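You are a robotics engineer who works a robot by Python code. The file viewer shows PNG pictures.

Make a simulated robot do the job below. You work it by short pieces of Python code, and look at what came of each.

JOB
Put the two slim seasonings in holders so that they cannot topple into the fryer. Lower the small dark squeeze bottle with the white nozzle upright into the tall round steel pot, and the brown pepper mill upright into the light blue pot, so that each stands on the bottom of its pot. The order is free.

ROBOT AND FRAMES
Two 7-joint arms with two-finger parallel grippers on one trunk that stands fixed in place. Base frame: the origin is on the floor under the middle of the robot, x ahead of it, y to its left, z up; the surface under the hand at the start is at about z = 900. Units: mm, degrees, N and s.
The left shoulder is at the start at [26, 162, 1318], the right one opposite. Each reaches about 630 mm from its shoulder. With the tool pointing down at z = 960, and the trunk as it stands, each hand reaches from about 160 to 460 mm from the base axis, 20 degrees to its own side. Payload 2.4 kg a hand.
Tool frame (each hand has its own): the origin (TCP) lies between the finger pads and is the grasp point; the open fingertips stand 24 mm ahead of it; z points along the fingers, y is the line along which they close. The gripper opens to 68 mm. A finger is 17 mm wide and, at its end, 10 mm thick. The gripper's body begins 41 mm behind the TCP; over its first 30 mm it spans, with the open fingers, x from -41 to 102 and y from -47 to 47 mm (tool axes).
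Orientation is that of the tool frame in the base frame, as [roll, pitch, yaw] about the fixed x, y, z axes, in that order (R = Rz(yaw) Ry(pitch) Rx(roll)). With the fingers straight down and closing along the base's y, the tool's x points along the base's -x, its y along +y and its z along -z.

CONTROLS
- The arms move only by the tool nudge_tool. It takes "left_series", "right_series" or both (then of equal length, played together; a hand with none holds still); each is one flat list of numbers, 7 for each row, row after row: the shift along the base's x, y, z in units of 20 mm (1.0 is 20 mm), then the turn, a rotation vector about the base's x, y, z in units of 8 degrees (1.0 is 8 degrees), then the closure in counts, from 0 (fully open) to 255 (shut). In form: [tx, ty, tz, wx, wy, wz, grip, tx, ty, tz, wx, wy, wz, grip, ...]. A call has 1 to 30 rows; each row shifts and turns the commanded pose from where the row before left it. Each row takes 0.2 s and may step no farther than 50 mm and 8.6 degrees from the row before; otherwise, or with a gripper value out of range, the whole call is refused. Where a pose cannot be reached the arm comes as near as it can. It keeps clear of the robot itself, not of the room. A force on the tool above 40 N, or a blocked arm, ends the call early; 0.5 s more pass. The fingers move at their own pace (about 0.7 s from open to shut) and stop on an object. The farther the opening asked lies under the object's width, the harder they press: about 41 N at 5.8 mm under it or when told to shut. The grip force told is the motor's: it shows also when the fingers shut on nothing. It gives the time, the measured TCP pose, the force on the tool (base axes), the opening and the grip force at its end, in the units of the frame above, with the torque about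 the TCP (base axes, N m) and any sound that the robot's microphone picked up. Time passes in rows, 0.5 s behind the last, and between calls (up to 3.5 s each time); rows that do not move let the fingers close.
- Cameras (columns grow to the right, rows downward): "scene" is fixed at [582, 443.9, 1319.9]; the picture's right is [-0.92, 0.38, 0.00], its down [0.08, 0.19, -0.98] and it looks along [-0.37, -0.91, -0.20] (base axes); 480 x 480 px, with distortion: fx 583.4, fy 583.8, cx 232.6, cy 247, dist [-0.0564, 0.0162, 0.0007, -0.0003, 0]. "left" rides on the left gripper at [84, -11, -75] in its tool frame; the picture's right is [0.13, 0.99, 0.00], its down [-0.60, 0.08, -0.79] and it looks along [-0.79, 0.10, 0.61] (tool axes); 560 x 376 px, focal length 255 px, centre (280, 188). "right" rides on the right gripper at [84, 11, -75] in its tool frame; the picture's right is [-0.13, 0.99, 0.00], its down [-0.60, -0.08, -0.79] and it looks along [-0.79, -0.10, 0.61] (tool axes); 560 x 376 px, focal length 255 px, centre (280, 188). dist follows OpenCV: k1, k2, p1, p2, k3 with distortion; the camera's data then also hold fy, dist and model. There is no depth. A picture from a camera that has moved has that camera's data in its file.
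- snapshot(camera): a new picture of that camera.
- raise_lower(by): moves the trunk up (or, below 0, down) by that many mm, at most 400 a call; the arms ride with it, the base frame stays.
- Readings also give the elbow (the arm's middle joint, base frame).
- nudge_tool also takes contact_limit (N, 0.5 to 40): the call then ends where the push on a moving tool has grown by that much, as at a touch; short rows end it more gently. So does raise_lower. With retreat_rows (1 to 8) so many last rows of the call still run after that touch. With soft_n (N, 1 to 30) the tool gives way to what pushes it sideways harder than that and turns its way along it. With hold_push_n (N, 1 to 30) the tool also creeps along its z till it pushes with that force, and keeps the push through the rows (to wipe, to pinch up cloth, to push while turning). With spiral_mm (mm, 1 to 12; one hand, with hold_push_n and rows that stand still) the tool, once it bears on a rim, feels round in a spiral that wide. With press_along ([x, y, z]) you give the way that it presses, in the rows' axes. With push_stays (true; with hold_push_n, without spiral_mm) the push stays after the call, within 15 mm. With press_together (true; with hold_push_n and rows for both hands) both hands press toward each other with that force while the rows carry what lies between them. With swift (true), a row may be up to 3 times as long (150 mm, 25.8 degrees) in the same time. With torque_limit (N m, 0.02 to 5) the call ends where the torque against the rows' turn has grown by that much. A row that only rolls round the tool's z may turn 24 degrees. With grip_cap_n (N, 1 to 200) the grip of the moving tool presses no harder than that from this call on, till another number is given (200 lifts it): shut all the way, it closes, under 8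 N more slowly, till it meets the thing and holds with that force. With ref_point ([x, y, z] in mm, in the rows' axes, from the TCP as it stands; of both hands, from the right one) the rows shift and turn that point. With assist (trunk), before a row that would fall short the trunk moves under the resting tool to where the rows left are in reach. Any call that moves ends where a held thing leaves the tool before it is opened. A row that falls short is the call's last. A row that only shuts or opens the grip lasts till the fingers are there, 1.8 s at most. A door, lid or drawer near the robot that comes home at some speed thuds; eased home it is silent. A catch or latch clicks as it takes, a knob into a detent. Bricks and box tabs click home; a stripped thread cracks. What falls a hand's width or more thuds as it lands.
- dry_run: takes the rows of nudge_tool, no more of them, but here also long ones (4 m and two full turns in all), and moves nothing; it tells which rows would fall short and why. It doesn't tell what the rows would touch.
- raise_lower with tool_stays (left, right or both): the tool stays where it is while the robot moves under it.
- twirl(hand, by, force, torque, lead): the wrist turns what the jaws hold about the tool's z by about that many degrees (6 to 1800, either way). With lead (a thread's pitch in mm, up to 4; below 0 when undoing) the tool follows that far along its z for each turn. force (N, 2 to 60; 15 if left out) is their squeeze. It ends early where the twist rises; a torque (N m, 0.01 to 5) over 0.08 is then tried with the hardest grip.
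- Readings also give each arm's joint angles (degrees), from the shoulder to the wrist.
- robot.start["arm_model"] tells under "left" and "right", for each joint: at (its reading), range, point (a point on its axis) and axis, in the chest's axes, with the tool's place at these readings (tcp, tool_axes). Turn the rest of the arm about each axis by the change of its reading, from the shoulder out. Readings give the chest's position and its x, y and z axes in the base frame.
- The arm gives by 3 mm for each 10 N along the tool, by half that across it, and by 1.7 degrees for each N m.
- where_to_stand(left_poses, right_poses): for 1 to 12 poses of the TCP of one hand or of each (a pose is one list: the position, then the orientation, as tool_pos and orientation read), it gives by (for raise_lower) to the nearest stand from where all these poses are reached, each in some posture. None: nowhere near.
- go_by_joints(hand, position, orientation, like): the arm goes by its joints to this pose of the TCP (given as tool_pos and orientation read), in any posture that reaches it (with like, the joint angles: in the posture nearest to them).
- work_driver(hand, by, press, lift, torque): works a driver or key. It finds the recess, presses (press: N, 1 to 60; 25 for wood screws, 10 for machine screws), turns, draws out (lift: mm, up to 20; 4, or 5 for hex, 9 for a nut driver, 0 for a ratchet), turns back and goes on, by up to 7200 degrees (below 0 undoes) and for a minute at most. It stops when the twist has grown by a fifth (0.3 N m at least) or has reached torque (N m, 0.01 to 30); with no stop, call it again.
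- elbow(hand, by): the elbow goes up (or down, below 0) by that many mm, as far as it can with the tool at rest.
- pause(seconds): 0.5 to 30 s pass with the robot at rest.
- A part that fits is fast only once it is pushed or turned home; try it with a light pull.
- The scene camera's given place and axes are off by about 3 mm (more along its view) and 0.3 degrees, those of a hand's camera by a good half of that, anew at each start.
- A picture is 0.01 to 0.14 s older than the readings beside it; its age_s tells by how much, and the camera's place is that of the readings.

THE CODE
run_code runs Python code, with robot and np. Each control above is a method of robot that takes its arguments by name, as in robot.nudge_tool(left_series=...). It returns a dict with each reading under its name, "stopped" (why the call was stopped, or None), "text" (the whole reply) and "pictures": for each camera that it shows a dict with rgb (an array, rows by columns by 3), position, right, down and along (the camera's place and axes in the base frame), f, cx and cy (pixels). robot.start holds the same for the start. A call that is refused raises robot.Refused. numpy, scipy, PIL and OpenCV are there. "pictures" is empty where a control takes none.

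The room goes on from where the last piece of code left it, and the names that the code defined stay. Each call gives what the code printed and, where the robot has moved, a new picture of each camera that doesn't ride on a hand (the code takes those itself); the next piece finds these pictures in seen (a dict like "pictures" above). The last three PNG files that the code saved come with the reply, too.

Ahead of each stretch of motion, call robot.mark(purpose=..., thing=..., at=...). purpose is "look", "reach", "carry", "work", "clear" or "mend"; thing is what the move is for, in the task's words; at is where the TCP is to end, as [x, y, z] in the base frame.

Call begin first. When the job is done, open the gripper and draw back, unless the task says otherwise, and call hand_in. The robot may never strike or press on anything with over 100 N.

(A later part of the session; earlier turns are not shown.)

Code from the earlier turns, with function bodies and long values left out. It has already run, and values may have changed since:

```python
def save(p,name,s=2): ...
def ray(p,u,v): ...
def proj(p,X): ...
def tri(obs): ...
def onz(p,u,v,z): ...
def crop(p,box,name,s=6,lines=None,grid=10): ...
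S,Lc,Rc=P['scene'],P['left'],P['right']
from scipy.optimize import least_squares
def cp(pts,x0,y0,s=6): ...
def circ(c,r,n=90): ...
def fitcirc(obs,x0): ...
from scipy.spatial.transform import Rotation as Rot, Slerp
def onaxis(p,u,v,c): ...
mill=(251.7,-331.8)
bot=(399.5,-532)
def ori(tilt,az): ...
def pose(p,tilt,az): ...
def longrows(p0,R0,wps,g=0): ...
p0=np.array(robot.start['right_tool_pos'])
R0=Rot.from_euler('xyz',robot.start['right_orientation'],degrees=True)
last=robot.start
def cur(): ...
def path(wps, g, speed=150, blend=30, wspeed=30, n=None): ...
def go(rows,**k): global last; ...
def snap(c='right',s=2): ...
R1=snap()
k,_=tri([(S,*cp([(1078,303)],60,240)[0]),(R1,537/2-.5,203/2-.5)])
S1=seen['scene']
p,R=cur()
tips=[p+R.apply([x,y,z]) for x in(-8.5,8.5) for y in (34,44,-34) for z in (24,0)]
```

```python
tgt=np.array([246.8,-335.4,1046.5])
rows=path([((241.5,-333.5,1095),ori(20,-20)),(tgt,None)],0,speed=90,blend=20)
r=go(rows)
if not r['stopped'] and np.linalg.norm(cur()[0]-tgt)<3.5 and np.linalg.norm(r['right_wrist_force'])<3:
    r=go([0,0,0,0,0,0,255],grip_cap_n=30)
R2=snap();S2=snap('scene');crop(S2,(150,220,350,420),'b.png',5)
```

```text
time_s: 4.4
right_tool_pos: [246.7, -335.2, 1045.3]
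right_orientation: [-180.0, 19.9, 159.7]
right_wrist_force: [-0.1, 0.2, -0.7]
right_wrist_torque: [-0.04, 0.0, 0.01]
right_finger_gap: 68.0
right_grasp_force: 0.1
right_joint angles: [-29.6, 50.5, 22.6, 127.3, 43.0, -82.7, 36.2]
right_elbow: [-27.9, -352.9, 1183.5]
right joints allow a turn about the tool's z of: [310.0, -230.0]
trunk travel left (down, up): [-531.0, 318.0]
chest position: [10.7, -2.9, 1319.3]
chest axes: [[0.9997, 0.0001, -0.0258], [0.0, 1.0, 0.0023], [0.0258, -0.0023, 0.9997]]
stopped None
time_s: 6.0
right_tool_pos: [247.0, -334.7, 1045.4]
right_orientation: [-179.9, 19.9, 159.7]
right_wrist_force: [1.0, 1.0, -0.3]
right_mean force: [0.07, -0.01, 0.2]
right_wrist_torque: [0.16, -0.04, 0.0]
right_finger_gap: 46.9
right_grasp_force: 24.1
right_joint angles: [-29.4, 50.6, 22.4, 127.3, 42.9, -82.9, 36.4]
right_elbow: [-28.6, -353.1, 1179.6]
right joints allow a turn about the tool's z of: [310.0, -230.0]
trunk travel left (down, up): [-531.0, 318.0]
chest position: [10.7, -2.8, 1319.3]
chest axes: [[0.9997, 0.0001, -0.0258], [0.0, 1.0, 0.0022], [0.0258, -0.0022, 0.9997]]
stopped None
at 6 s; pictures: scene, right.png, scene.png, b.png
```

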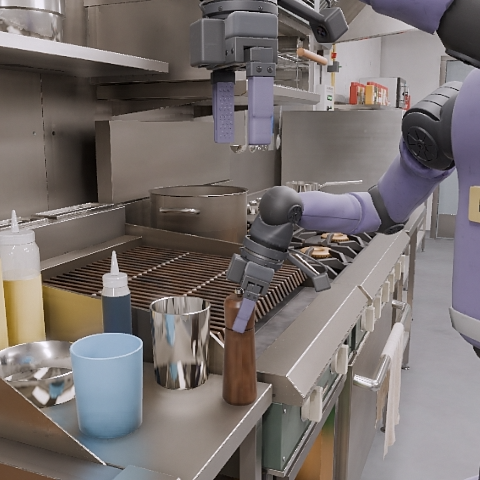

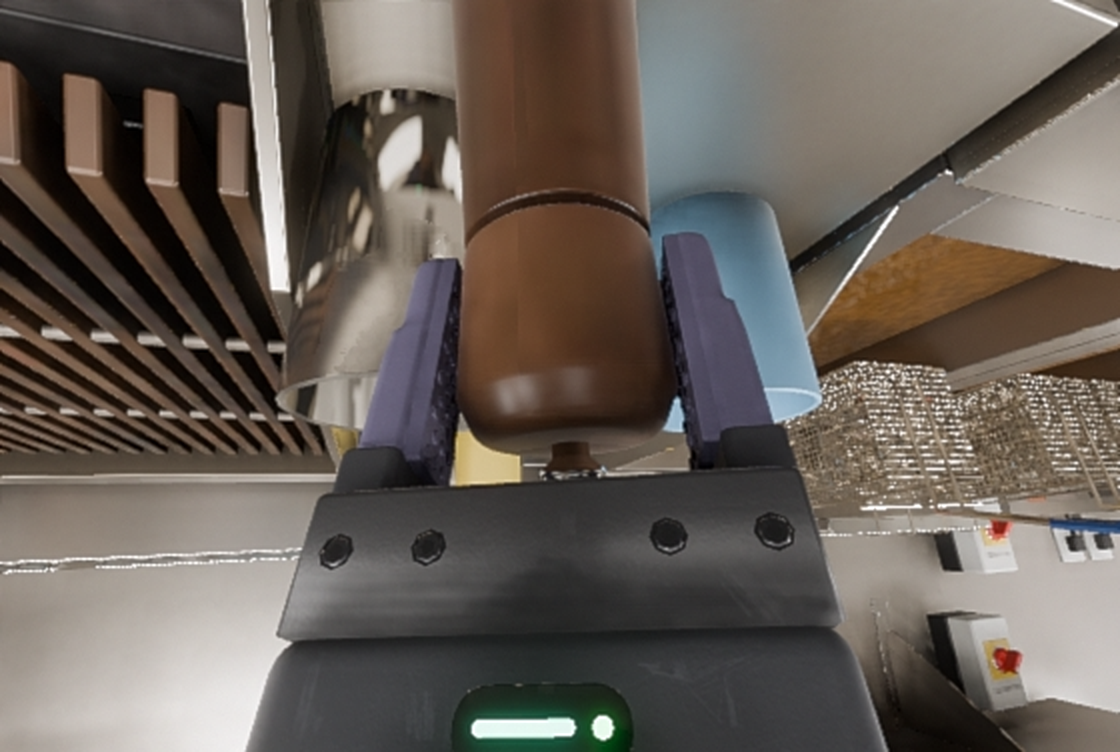

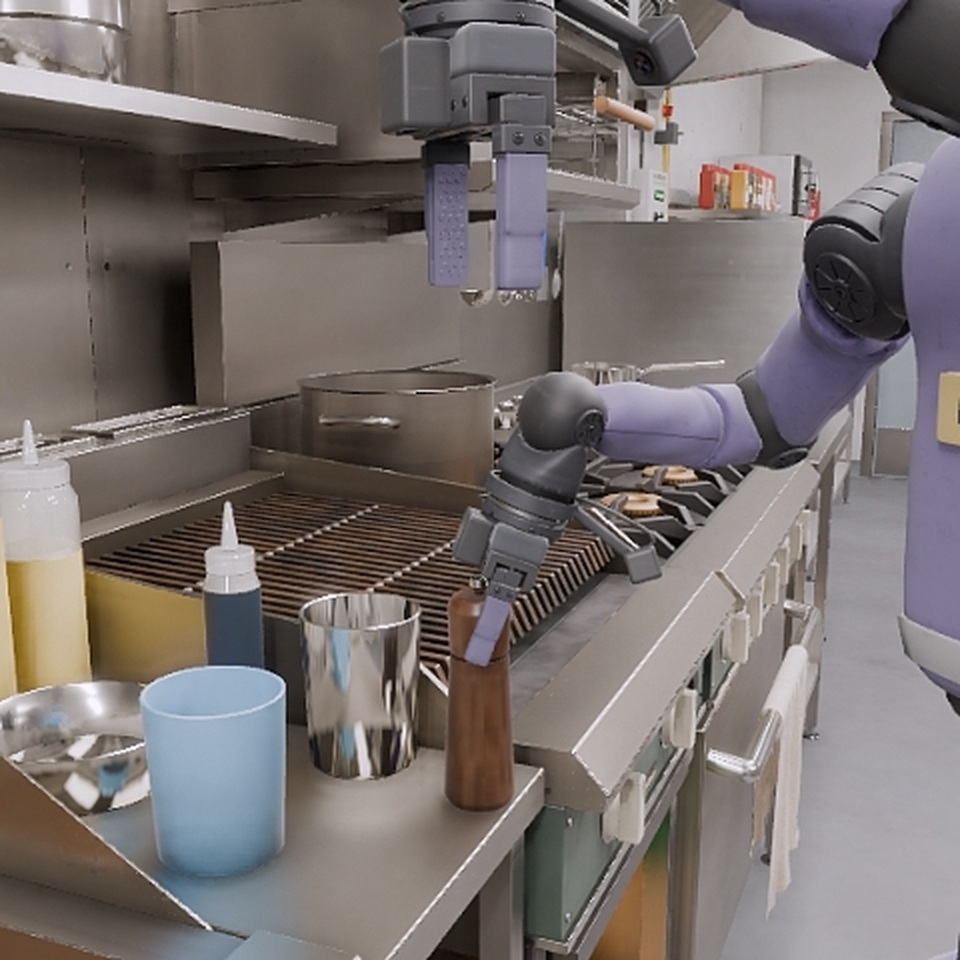

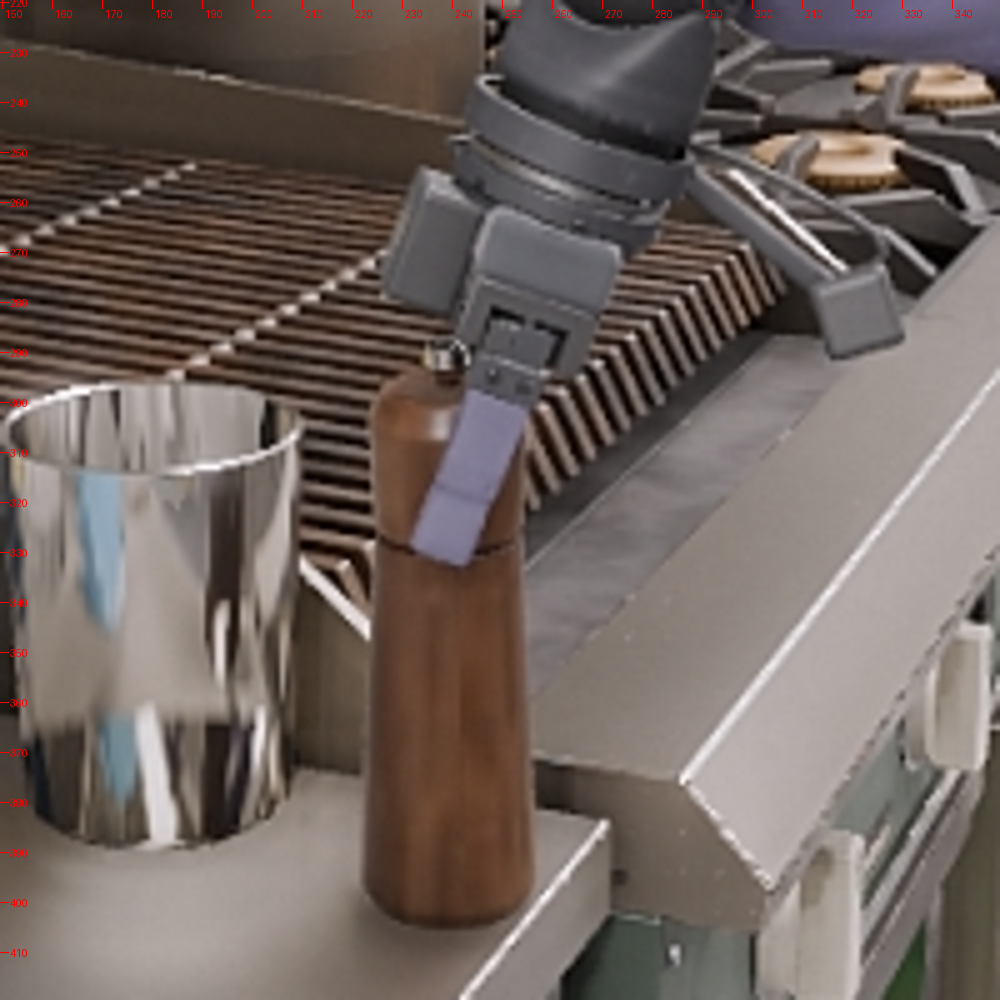

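```python
robot.mark(purpose='carry',thing='brown pepper mill',at=[450,-332,1050])
r=go(path([((249,-334,1120),ori(20,-20)),((320,-333,1195),None),((420,-332,1195),None),((450,-332,1185),None)],255,speed=140,blend=40))
R3=snap();S3=snap('scene');p,R=cur()
crop(S3,(40,150,240,450),'b.png',4,lines=[circ((p[0]+2.5,p[1]-1.5,p[2]-145+3),25),circ((452.5,-333.5,1022),48.4)])
```

```text
time_s: 9.3
right_tool_pos: [451.5, -333.1, 1183.1]
right_orientation: [-180.0, 20.2, 160.3]
right_wrist_force: [-0.2, -0.6, -1.8]
right_wrist_torque: [-0.02, 0.03, 0.01]
right_finger_gap: 46.9
right_grasp_force: 23.9
right_joint angles: [-51.9, 132.6, 32.5, 76.4, 108.8, -53.5, 37.0]
right_elbow: [176.3, -329.2, 1404.3]
right joints allow a turn about the tool's z of: [140.0, -210.0]
trunk travel left (down, up): [-531.0, 318.0]
chest position: [12.5, -4.2, 1317.3]
chest axes: [[0.9996, 0.0001, -0.0281], [0.0, 1.0, 0.0024], [0.0281, -0.0024, 0.9996]]
stopped None
at 9 s; pictures: scene, right.png, scene.png, b.png
```

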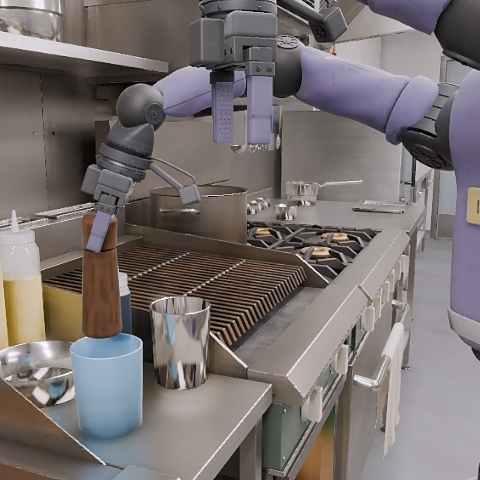

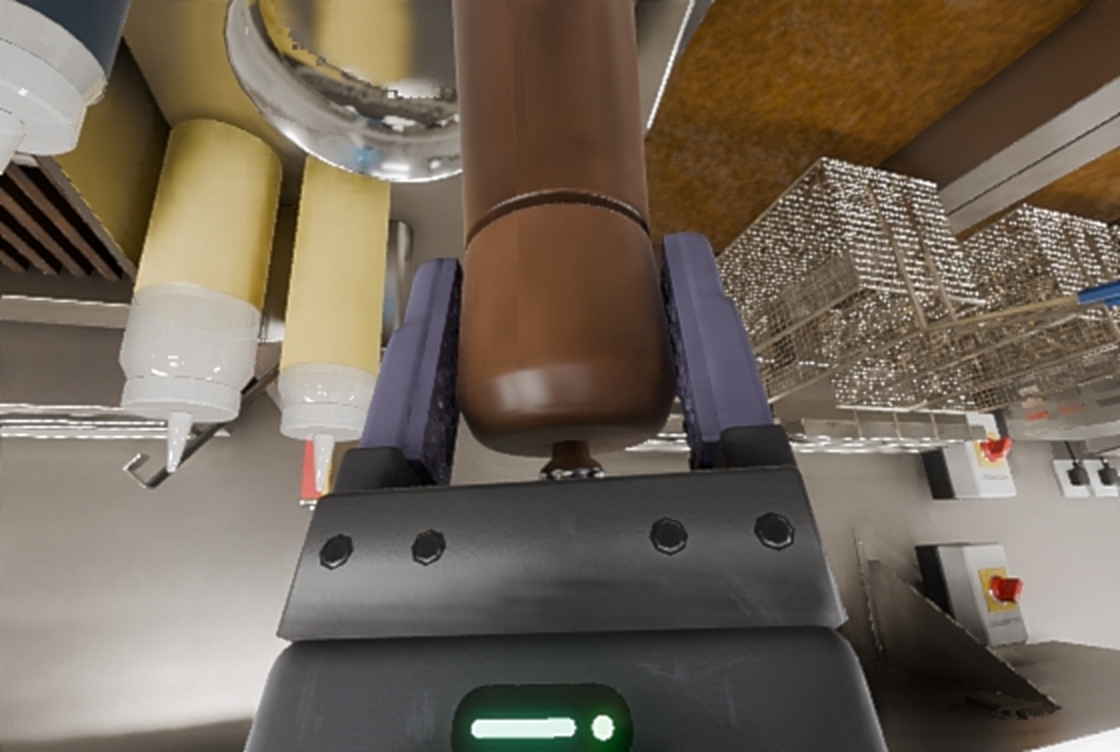

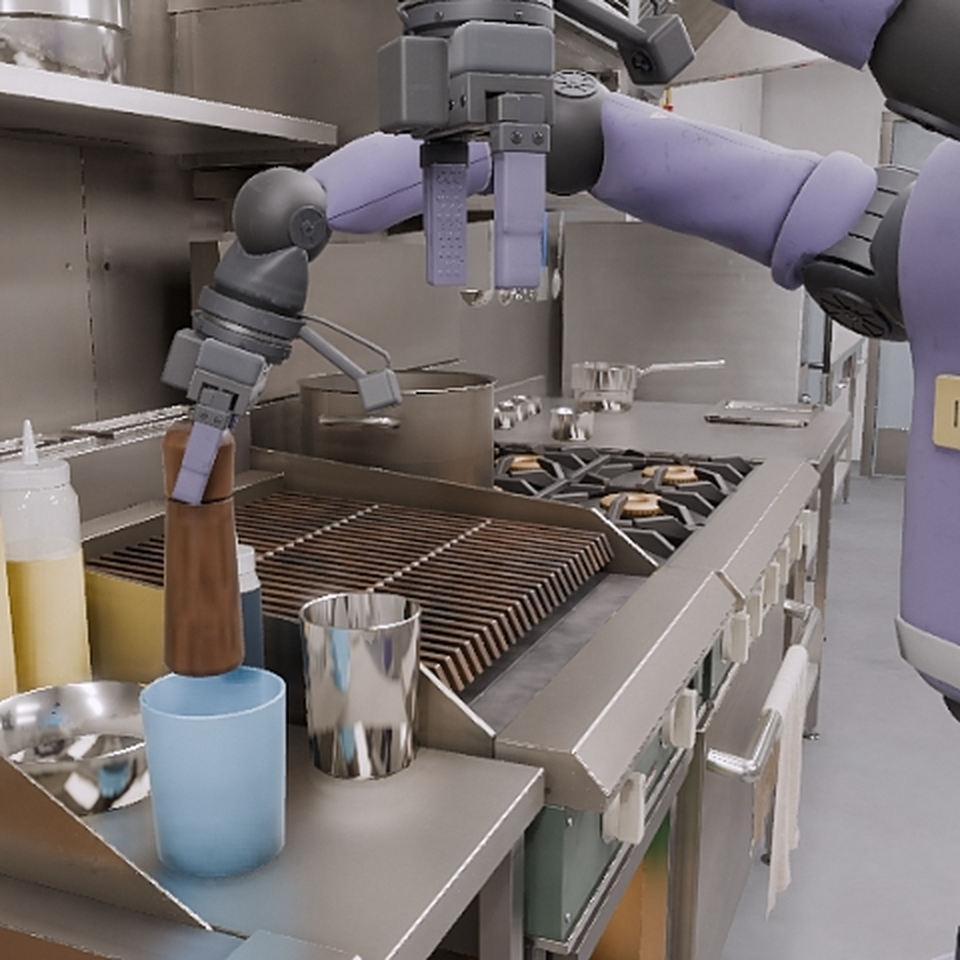

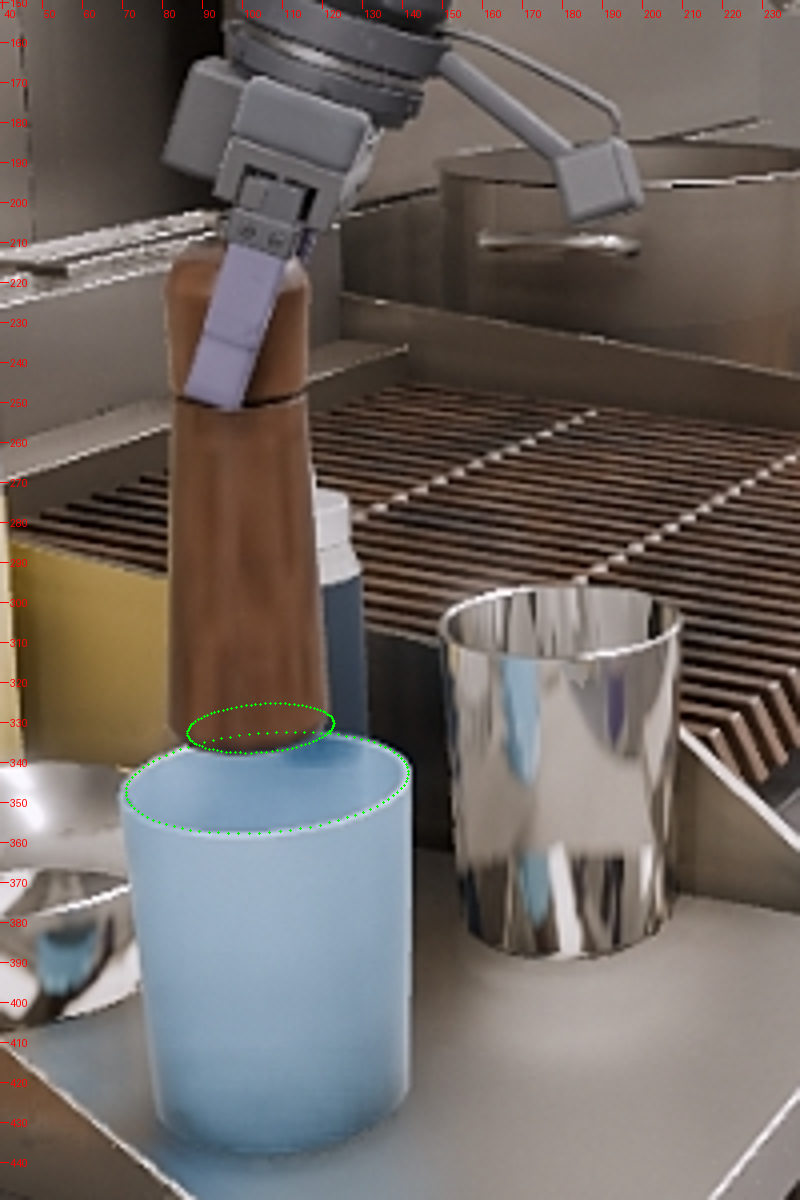

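```python
r=go(path([((447.5,-331.5,1150),ori(19.8,-20)),((447.5,-331.5,1064),None)],255,speed=100,blend=15))
if not r['stopped'] and abs(r['right_wrist_force'][2]+2)<2.5:
    r=go([0,0,-0.15,0,0,0,255]*8,contact_limit=3)
R4=snap();S4=snap('scene')
```

```text
time_s: 12.1
right_tool_pos: [445.9, -331.0, 1071.0]
right_orientation: [-180.0, 19.9, 159.6]
right_wrist_force: [0.3, -0.3, -1.7]
right_wrist_torque: [0.01, 0.0, 0.01]
right_finger_gap: 46.9
right_grasp_force: 23.8
right_joint angles: [-64.4, 146.8, 9.3, 74.2, 131.1, -24.1, 31.9]
right_elbow: [223.6, -290.6, 1379.1]
right hand out of reach, approached as far as the arm can: row 8 (row 8: joint 1, 2 at its end (1 is at the shoulder); short by 5.0 mm and 0.0 degrees)
right joints allow a turn about the tool's z of: [140.0, -200.0]
trunk travel left (down, up): [-531.0, 318.0]
chest position: [13.0, -3.8, 1317.3]
chest axes: [[0.9996, 0.0001, -0.028], [0.0, 1.0, 0.0023], [0.028, -0.0023, 0.9996]]
stopped None
time_s: 12.9
right_tool_pos: [444.7, -330.2, 1067.5]
right_orientation: [-179.9, 19.9, 159.8]
right_wrist_force: [0.4, -0.9, -1.7]
right_wrist_torque: [-0.04, 0.02, 0.02]
right_finger_gap: 46.9
right_grasp_force: 24.1
right_joint angles: [-65.1, 146.8, 9.5, 73.8, 131.0, -23.7, 32.0]
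right_elbow: [222.7, -290.1, 1371.8]
right hand out of reach, approached as far as the arm can: row 2 (row 2: joint 1, 2 at its end (1 is at the shoulder); short by 3.0 mm and 0.0 degrees)
right joints allow a turn about the tool's z of: [140.0, -200.0]
trunk travel left (down, up): [-531.0, 318.0]
chest position: [13.1, -3.6, 1317.3]
chest axes: [[0.9996, 0.0001, -0.028], [0.0, 1.0, 0.0022], [0.028, -0.0022, 0.9996]]
stopped None
at 13 s; pictures: scene, right.png, scene.png
```

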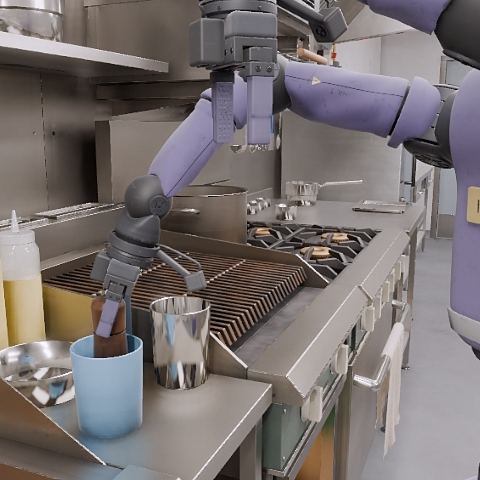

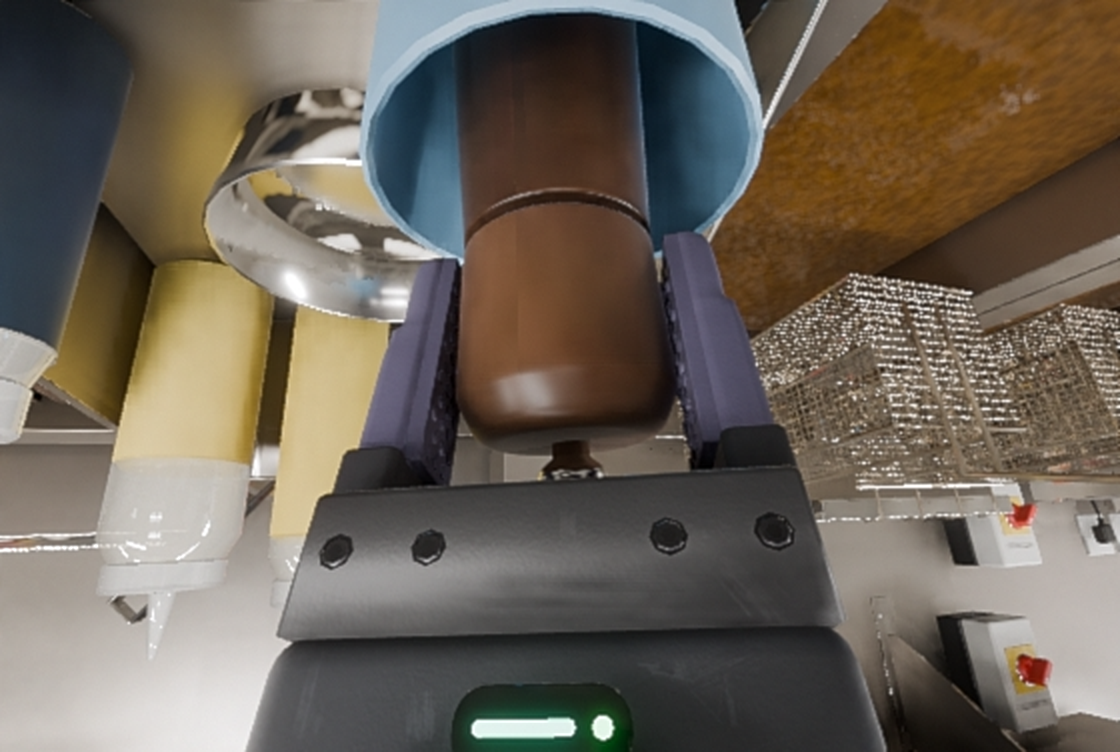

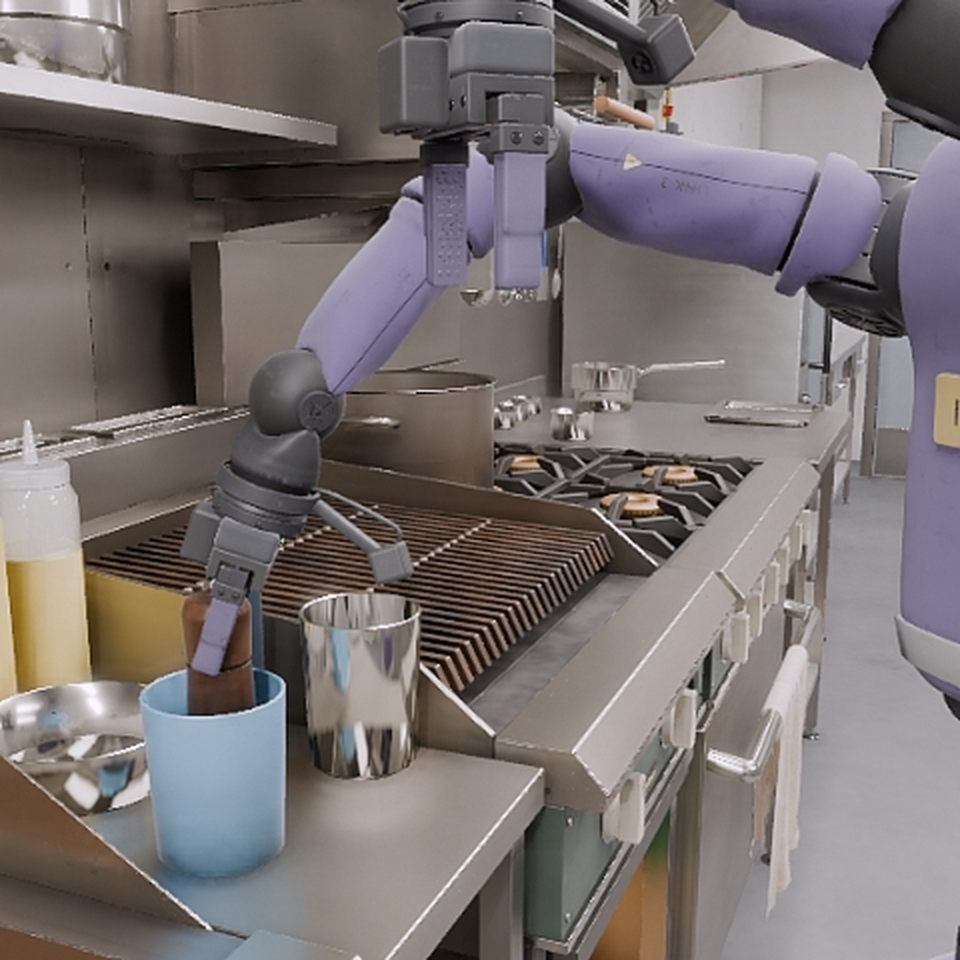

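```python
p,R=cur()
print(robot.dry_run(right_series=[0,0,-0.15,0,0,0,255]*8)['text'])
tb=30
wps=[((425,-325,1135),ori(20,-20)),((365,-497,1135),ori(tb,-45)),((395,-528,1067),ori(tb,-45)),((395,-528,1220),ori(tb,-45)),((308,-436,1220),ori(tb,-45)),((308,-436,1069),ori(tb,-45)),((270,-400,1150),ori(tb,-45))]
print(robot.dry_run(right_series=longrows(p,R,wps))['text'])
import inspect
print(robot.raise_lower.__doc__)
```

```text
right hand would fall short: row 2, 4, 6, 8 (row 2: joint 1, 2 at its end (1 is at the shoulder); short by 5.0 mm and 0.0 degrees; another posture of the arm reaches the last pose; with assist the robot looks for a place from which the rows are in reach)
right hand would fall short: row 3 (row 3: joint 1 at its end (1 is at the shoulder); short by 24.0 mm and 0.0 degrees; another posture of the arm reaches the last pose; with assist the robot looks for a place from which the rows are in reach)
None
at 13 s; pictures: scene
```

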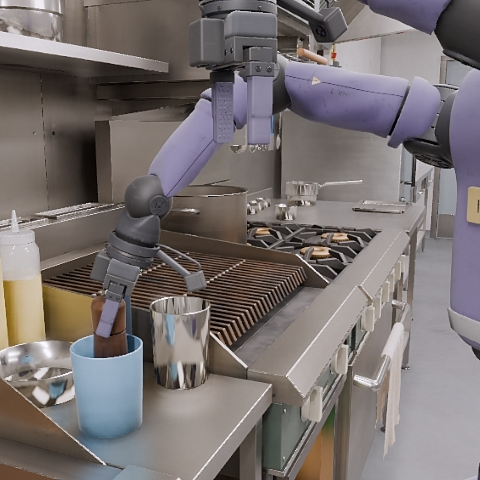

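```python
M=robot.start['arm_model']['right']
def fk(q):
    Rm=np.eye(3);t=np.zeros(3);el=None
    for i in range(7):
        a=np.array(M['axis'][i]);a/=np.linalg.norm(a);c=np.array(M['point'][i])
        if i==3: el=Rm@c+t
        Q=Rot.from_rotvec(a*np.radians(q[i]-M['at'][i])).as_matrix()
        t=t+Rm@(c-Q@c);Rm=Rm@Q
    C=np.array(last['chest axes']).T;cpos=np.array(last['chest position'])
    return C@(Rm@np.array(M['tcp'])+t)+cpos,Rot.from_matrix(C@Rm@np.array(M['tool_axes']).T),C@el+cpos
q=np.array(last['right_joint angles']);a,b,c=fk(q);print(a,b.as_euler('xyz',degrees=True),c)
lo,hi=np.array(M['range']).T
def ik(p,R,q0,ez):
    def f(q):
        a,b,c=fk(q);return np.r_[a-p,(b*R.inv()).as_rotvec()*300,(c[2]-ez)*.05]
    r=least_squares(f,np.clip(q0,lo+.01,hi-.01),bounds=(lo,hi));return r.x,np.linalg.norm(r.fun[:6])
for name,(pp,RR) in dict(now=cur(),bottom=(np.array([447,-331,1046]),ori(20,-20)),bottle=(np.array([395,-528,1067]),ori(30,-45)),bottle35=(np.array([395,-528,1067]),ori(35,-45))).items():
    qq=q.copy();print(name)
    for ez in range(1370,1200,-30):
        qq,e=ik(pp,RR,qq,ez);print(ez,qq.round(),round(e,1),fk(qq)[2].round())
```

```text
[ 441.73026905 -329.08468584 1070.04101248] [-179.96210635   20.32629859  159.84437378] [ 223.5424364  -289.84068126 1374.46214103]
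now
1370 [-66. 147.  10.  72. 133. -24.  30.] 1.7 [ 225. -289. 1372.]
1340 [-66. 147.  10.  72. 133. -24.  30.] 1.7 [ 225. -289. 1372.]
1310 [-66. 147.  10.  72. 133. -24.  30.] 1.7 [ 225. -289. 1372.]
1280 [-66. 147.  10.  72. 133. -24.  30.] 1.7 [ 225. -289. 1372.]
1250 [-66. 147.  10.  72. 133. -24.  30.] 1.7 [ 225. -289. 1372.]
1220 [-66. 147.  10.  72. 133. -24.  30.] 1.7 [ 225. -289. 1372.]
bottom
1370 [-66. 147.   8.  76. 131. -20.  33.] 17.5 [ 224. -290. 1371.]
1340 [-66. 147.   8.  76. 131. -20.  33.] 17.5 [ 224. -290. 1371.]
1310 [-66. 147.   8.  76. 131. -20.  33.] 17.5 [ 224. -290. 1371.]
1280 [-66. 147.   8.  76. 131. -20.  33.] 17.5 [ 224. -290. 1371.]
1250 [-66. 147.   8.  76. 131. -20.  33.] 17.5 [ 224. -290. 1371.]
1220 [-66. 147.   8.  76. 131. -20.  33.] 17.5 [ 224. -290. 1371.]
bottle
1370 [-66. 128.  -0.  59. 138. -19.  27.] 21.7 [ 175. -350. 1350.]
1340 [-66. 128.   0.  59. 138. -19.  27.] 21.7 [ 174. -350. 1350.]
1310 [-66. 128.   0.  59. 138. -19.  28.] 21.7 [ 174. -350. 1350.]
1280 [-66. 128.   0.  59. 138. -19.  28.] 21.7 [ 174. -350. 1350.]
1250 [-66. 128.   0.  59. 138. -19.  28.] 21.7 [ 174. -350. 1350.]
1220 [-66. 128.   0.  59. 137. -19.  28.] 21.7 [ 174. -351. 1350.]
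bottle35
1370 [-66. 128.  -0.  61. 121. -13.  44.] 16.9 [ 173. -351. 1350.]
1340 [-66. 128.   0.  61. 120. -13.  45.] 16.9 [ 173. -351. 1350.]
1310 [-66. 128.   0.  61. 120. -13.  45.] 16.9 [ 173. -351. 1350.]
1280 [-66. 128.   0.  61. 120. -13.  45.] 16.9 [ 173. -352. 1350.]
1250 [-66. 128.   0.  61. 120. -13.  45.] 16.9 [ 173. -352. 1349.]
1220 [-66. 128.   0.  61. 120. -13.  45.] 16.9 [ 173. -352. 1349.]
at 13 s; pictures: none, as the robot has not moved
```

```python
def show(r):
    global last
    last=r;print('\n'.join(l for l in r['text'].split('\n') if not l.startswith('left_')));print('stopped',r['stopped'])
robot.mark(purpose='carry',thing='brown pepper mill',at=[445,-330,1049])
r=robot.raise_lower(by=-25,contact_limit=3);show(r)
R4=snap();S4=snap('scene')
```

```text
time_s: 14.8
right_tool_pos: [446.2, -332.0, 1050.1]
right_orientation: [179.9, 19.9, 159.7]
right_wrist_force: [-0.4, -0.2, 0.0]
right_wrist_torque: [-0.03, 0.02, 0.03]
right_finger_gap: 46.9
right_grasp_force: 24.2
right_joint angles: [-64.8, 145.3, 11.3, 74.2, 127.1, -24.8, 34.3]
right_elbow: [219.7, -295.4, 1355.4]
trunk travel left (down, up): [-513.0, 336.0]
chest position: [14.1, -2.1, 1300.8]
chest axes: [[0.9995, 0.0, -0.0322], [0.0, 1.0, 0.0023], [0.0322, -0.0023, 0.9995]]
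stopped: the force on the tool changed by as much as was asked; the commanded pose is now the measured one
stopped the force on the tool changed by as much as was asked; the commanded pose is now the measured one
at 15 s; pictures: scene, right.png, scene.png
```

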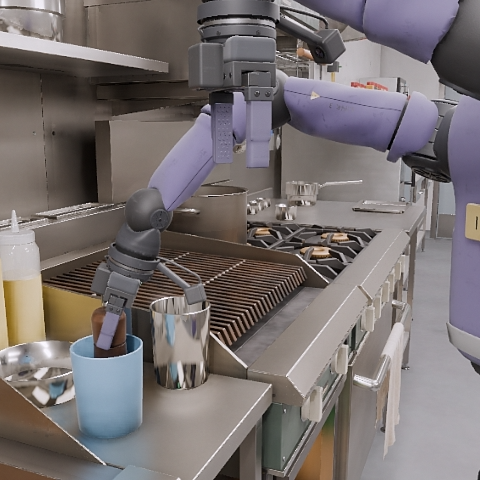

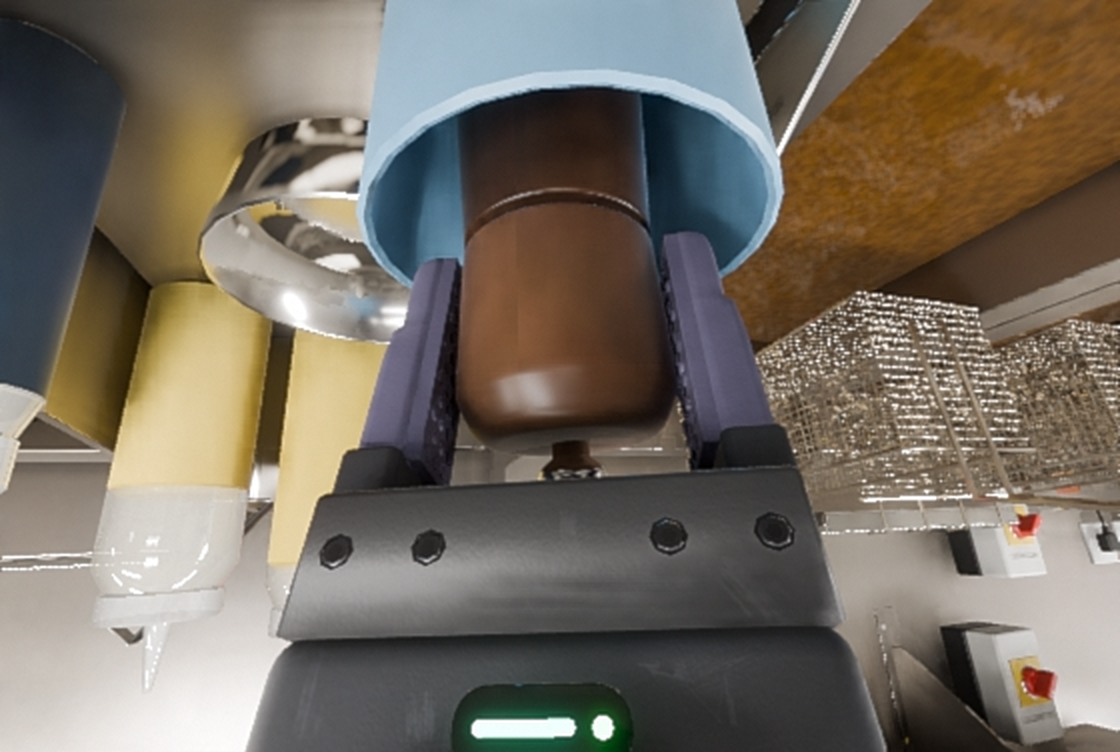

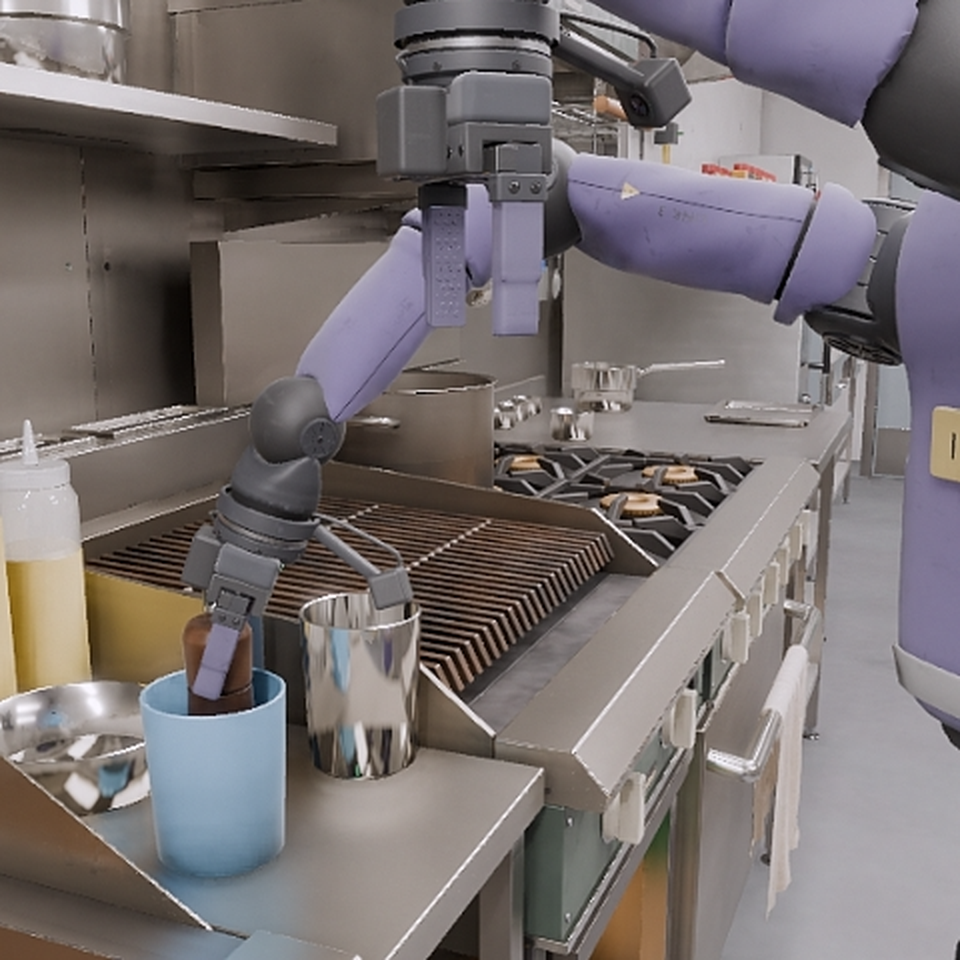

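```python
p,R=cur();q=np.array(last['right_joint angles'])
def ikm(p,R,q0):
    def f(q):
        a,b,c=fk(q);return np.r_[a-p,(b*R.inv()).as_rotvec()*300,(q[0]+20)*.05]
    r=least_squares(f,np.clip(q0,lo+.01,hi-.01),bounds=(lo,hi));return r.x,np.linalg.norm(r.fun[:6])
for dz in (0,30,50,70):
    print('dz',dz)
    tb=32
    wps=[((425,-325,1135),ori(20,-20)),((365,-497,1125+dz),ori(tb,-45)),((396,-528,1064+dz),ori(tb,-45)),((396,-528,1220+dz),ori(tb,-45)),((308,-436,1220+dz),ori(tb,-45)),((308,-436,1064+dz),ori(tb,-45)),((270,-400,1150+dz),ori(tb,-45))]
    print(robot.dry_run(right_series=longrows(p,R,wps))['text'])
    for i in (2,5):
        qq,e=ikm(np.array(wps[i][0]),wps[i][1],q);print(qq.round(),round(e,1))
```

```text
dz 0
right hand would fall short: row 3 (row 3: joint 1 at its end (1 is at the shoulder); short by 8.0 mm and 0.0 degrees; another posture of the arm reaches the last pose; with assist the robot looks for a place from which the rows are in reach)
[-66. 129.  -0.  57. 139. -19.  26.] 12.2
[-20. 105. -15. 106.  52. -42.  91.] 0.0
dz 30
every row is in reach
[-64. 130.  -0.  52. 145. -25.  20.] 0.1
[-20. 120. -22. 109.  58. -32.  98.] 0.0
dz 50
every row is in reach
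[-59. 129.  -0.  54. 139. -28.  23.] 0.1
[-20. 129. -26. 110.  62. -26. 100.] 0.0
dz 70
every row is in reach
[-54. 128.  -0.  55. 135. -31.  25.] 0.1
[-20. 137. -29. 111.  69. -19.  99.] 0.0
at 15 s; pictures: scene
```

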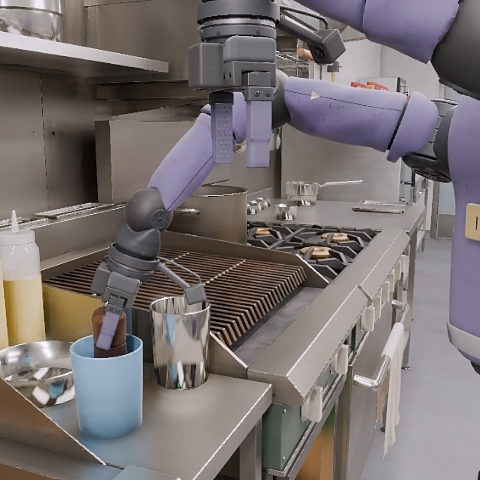

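```python
robot.mark(purpose='clear',thing='brown pepper mill',at=[430,-330,1135])
rows=[0,0,0,0,0,0,0]*3+path([((432,-327,1130),None)],0,speed=130)
r=go(rows)
if not r['stopped'] and r['right_finger_gap']>66 and cur()[0][2]>1125:
    robot.mark(purpose='reach',thing='small dark squeeze bottle',at=[396,-529,1066])
    rows=path([((420,-345,1158),ori(22,-24)),((373,-505,1165),ori(30,-45))],0,speed=160,blend=25)
    d=robot.dry_run(right_series=rows)['text'];print(d)
    if 'every row' in d:
        r=go(rows)
        if not r['stopped']:
            show(robot.raise_lower(by=-50))
R5=snap();S5=snap('scene')
```

```text
time_s: 17.5
right_tool_pos: [432.4, -326.7, 1130.6]
right_orientation: [179.8, 19.9, 159.7]
right_wrist_force: [0.3, 0.3, 0.0]
right_wrist_torque: [-0.01, -0.02, -0.02]
right_finger_gap: 68.1
right_grasp_force: 0.1
right_joint angles: [-48.4, 135.6, 18.7, 85.5, 110.7, -41.0, 42.9]
right_elbow: [177.0, -322.5, 1395.1]
right joints allow a turn about the tool's z of: [140.0, -210.0]
trunk travel left (down, up): [-513.0, 336.0]
chest position: [12.9, -3.9, 1300.4]
chest axes: [[0.9995, 0.0, -0.0314], [0.0, 1.0, 0.0022], [0.0314, -0.0022, 0.9995]]
stopped None
every row is in reach
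time_s: 19.7
right_tool_pos: [372.1, -506.2, 1165.8]
right_orientation: [-180.0, 29.9, 134.8]
right_wrist_force: [0.4, 0.5, -0.1]
right_wrist_torque: [0.02, 0.02, 0.01]
right_finger_gap: 68.1
right_grasp_force: 0.0
right_joint angles: [-30.7, 117.7, 2.5, 74.6, 101.1, -43.7, 44.7]
right_elbow: [108.0, -371.2, 1380.0]
right joints allow a turn about the tool's z of: [160.0, -210.0]
trunk travel left (down, up): [-513.0, 336.0]
chest position: [12.1, -3.2, 1301.1]
chest axes: [[0.9995, 0.0001, -0.0309], [0.0, 1.0, 0.003], [0.0309, -0.003, 0.9995]]
stopped None
time_s: 20.9
right_tool_pos: [372.7, -505.8, 1114.8]
right_orientation: [180.0, 30.0, 134.9]
right_wrist_force: [-0.2, 0.0, -0.1]
right_wrist_torque: [-0.03, 0.02, 0.02]
right_finger_gap: 68.1
right_grasp_force: 0.0
right_joint angles: [-30.9, 109.4, 14.7, 75.9, 89.1, -52.3, 46.4]
right_elbow: [97.6, -385.7, 1307.9]
trunk travel left (down, up): [-463.0, 386.0]
chest position: [14.8, -3.7, 1249.9]
chest axes: [[0.999, 0.0001, -0.0445], [0.0, 1.0, 0.0029], [0.0445, -0.0029, 0.999]]
stopped None
at 21 s; pictures: scene, right.png, scene.png
```

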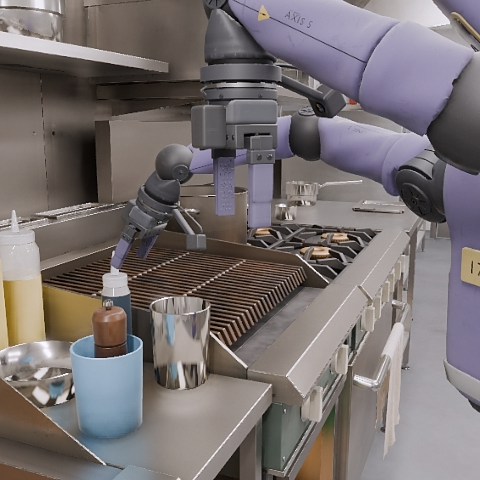

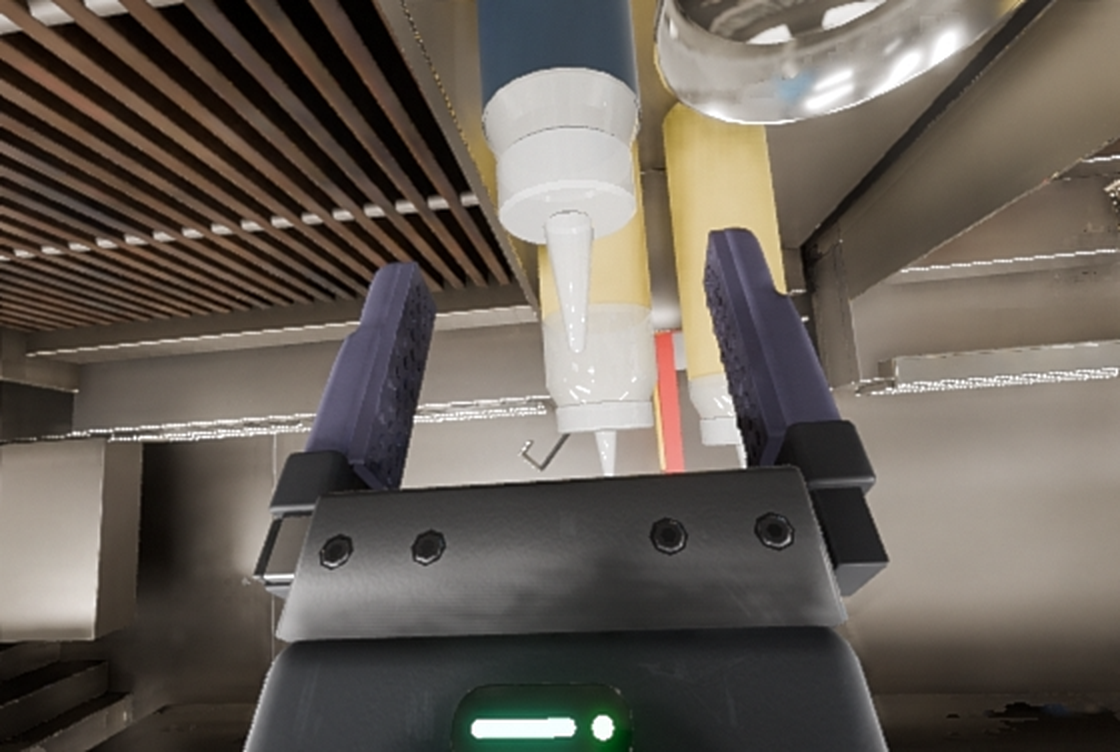

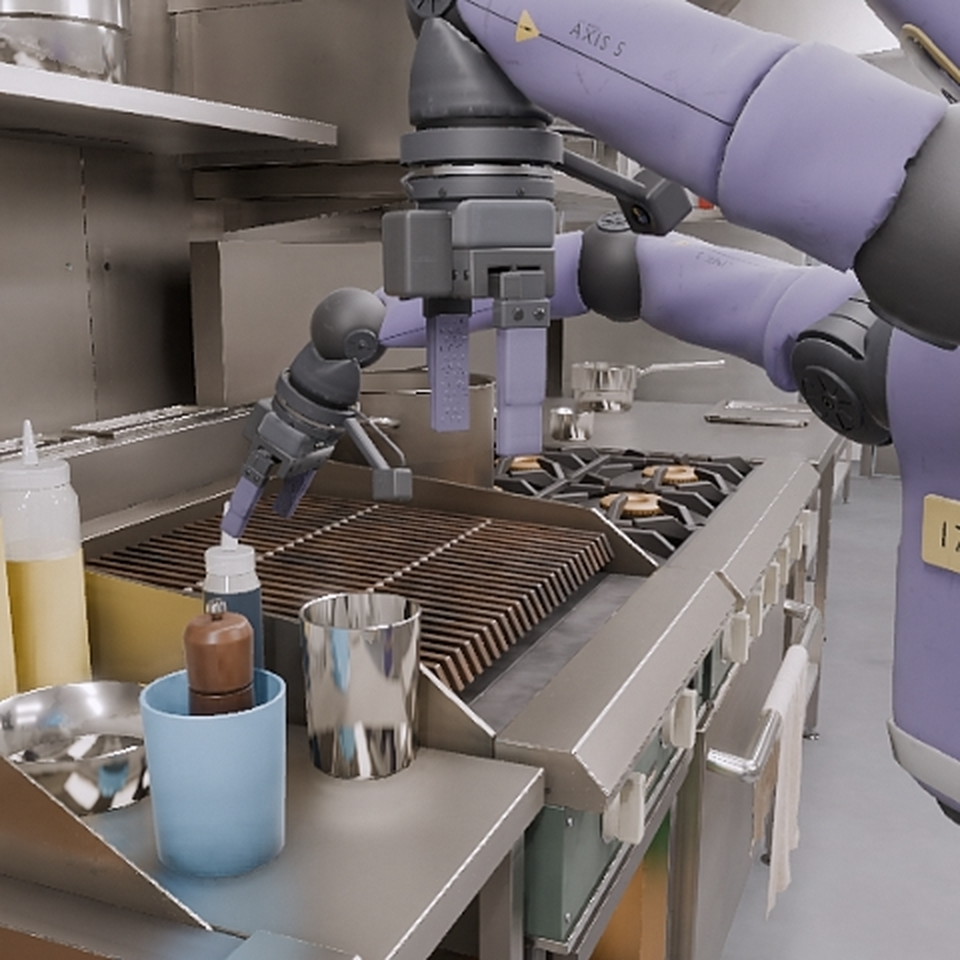

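```python
tS=(S,*cp([(323,65)],60,240)[0]);tR=(Rc,*cp([(161,833)],120,0)[0]);t5=(R5,577/2-.5,350/2-.5)
print(tri([tS,t5]),tri([tR,t5]),tri([tS,tR,t5]))
cS=(S,*cp([(330,212)],60,240)[0]);cR=(Rc,*cp([(218,692)],120,0)[0]);c5=(R5,567.5/2-.5,215/2-.5)
print(tri([cS,c5]),tri([cR,c5]),tri([cS,cR,c5]))
k=tri([cS,cR,c5])[0]
crop(R5,(200,0,380,190),'a.png',6,lines=[circ(k,21),circ(k-[0,0,17],21),circ(k-[0,0,32],25)])
p,R=cur()
tips=[p+R.apply([x,y,24]) for x in np.linspace(-8.5,8.5,6) for y in (34,44,-34,-44)]
crop(S5,(90,190,220,320),'b.png',8,lines=[np.array(tips)])
```

```text
(array([ 400.3, -532.5, 1111.5]), [1.6, 1.6]) (array([ 400.2, -532.1, 1109.9]), [0.0, 0.0]) (array([ 399.9, -531.7, 1111.3]), [2.0, 0.7, 1.3])
(array([ 399.9, -531.6, 1069. ]), [1.2, 1.2]) (array([ 398.5, -531.4, 1068. ]), [0.9, 0.9]) (array([ 399.2, -531.9, 1068.6]), [1.8, 1.5, 1.0])
at 21 s; pictures: a.png, b.png
```

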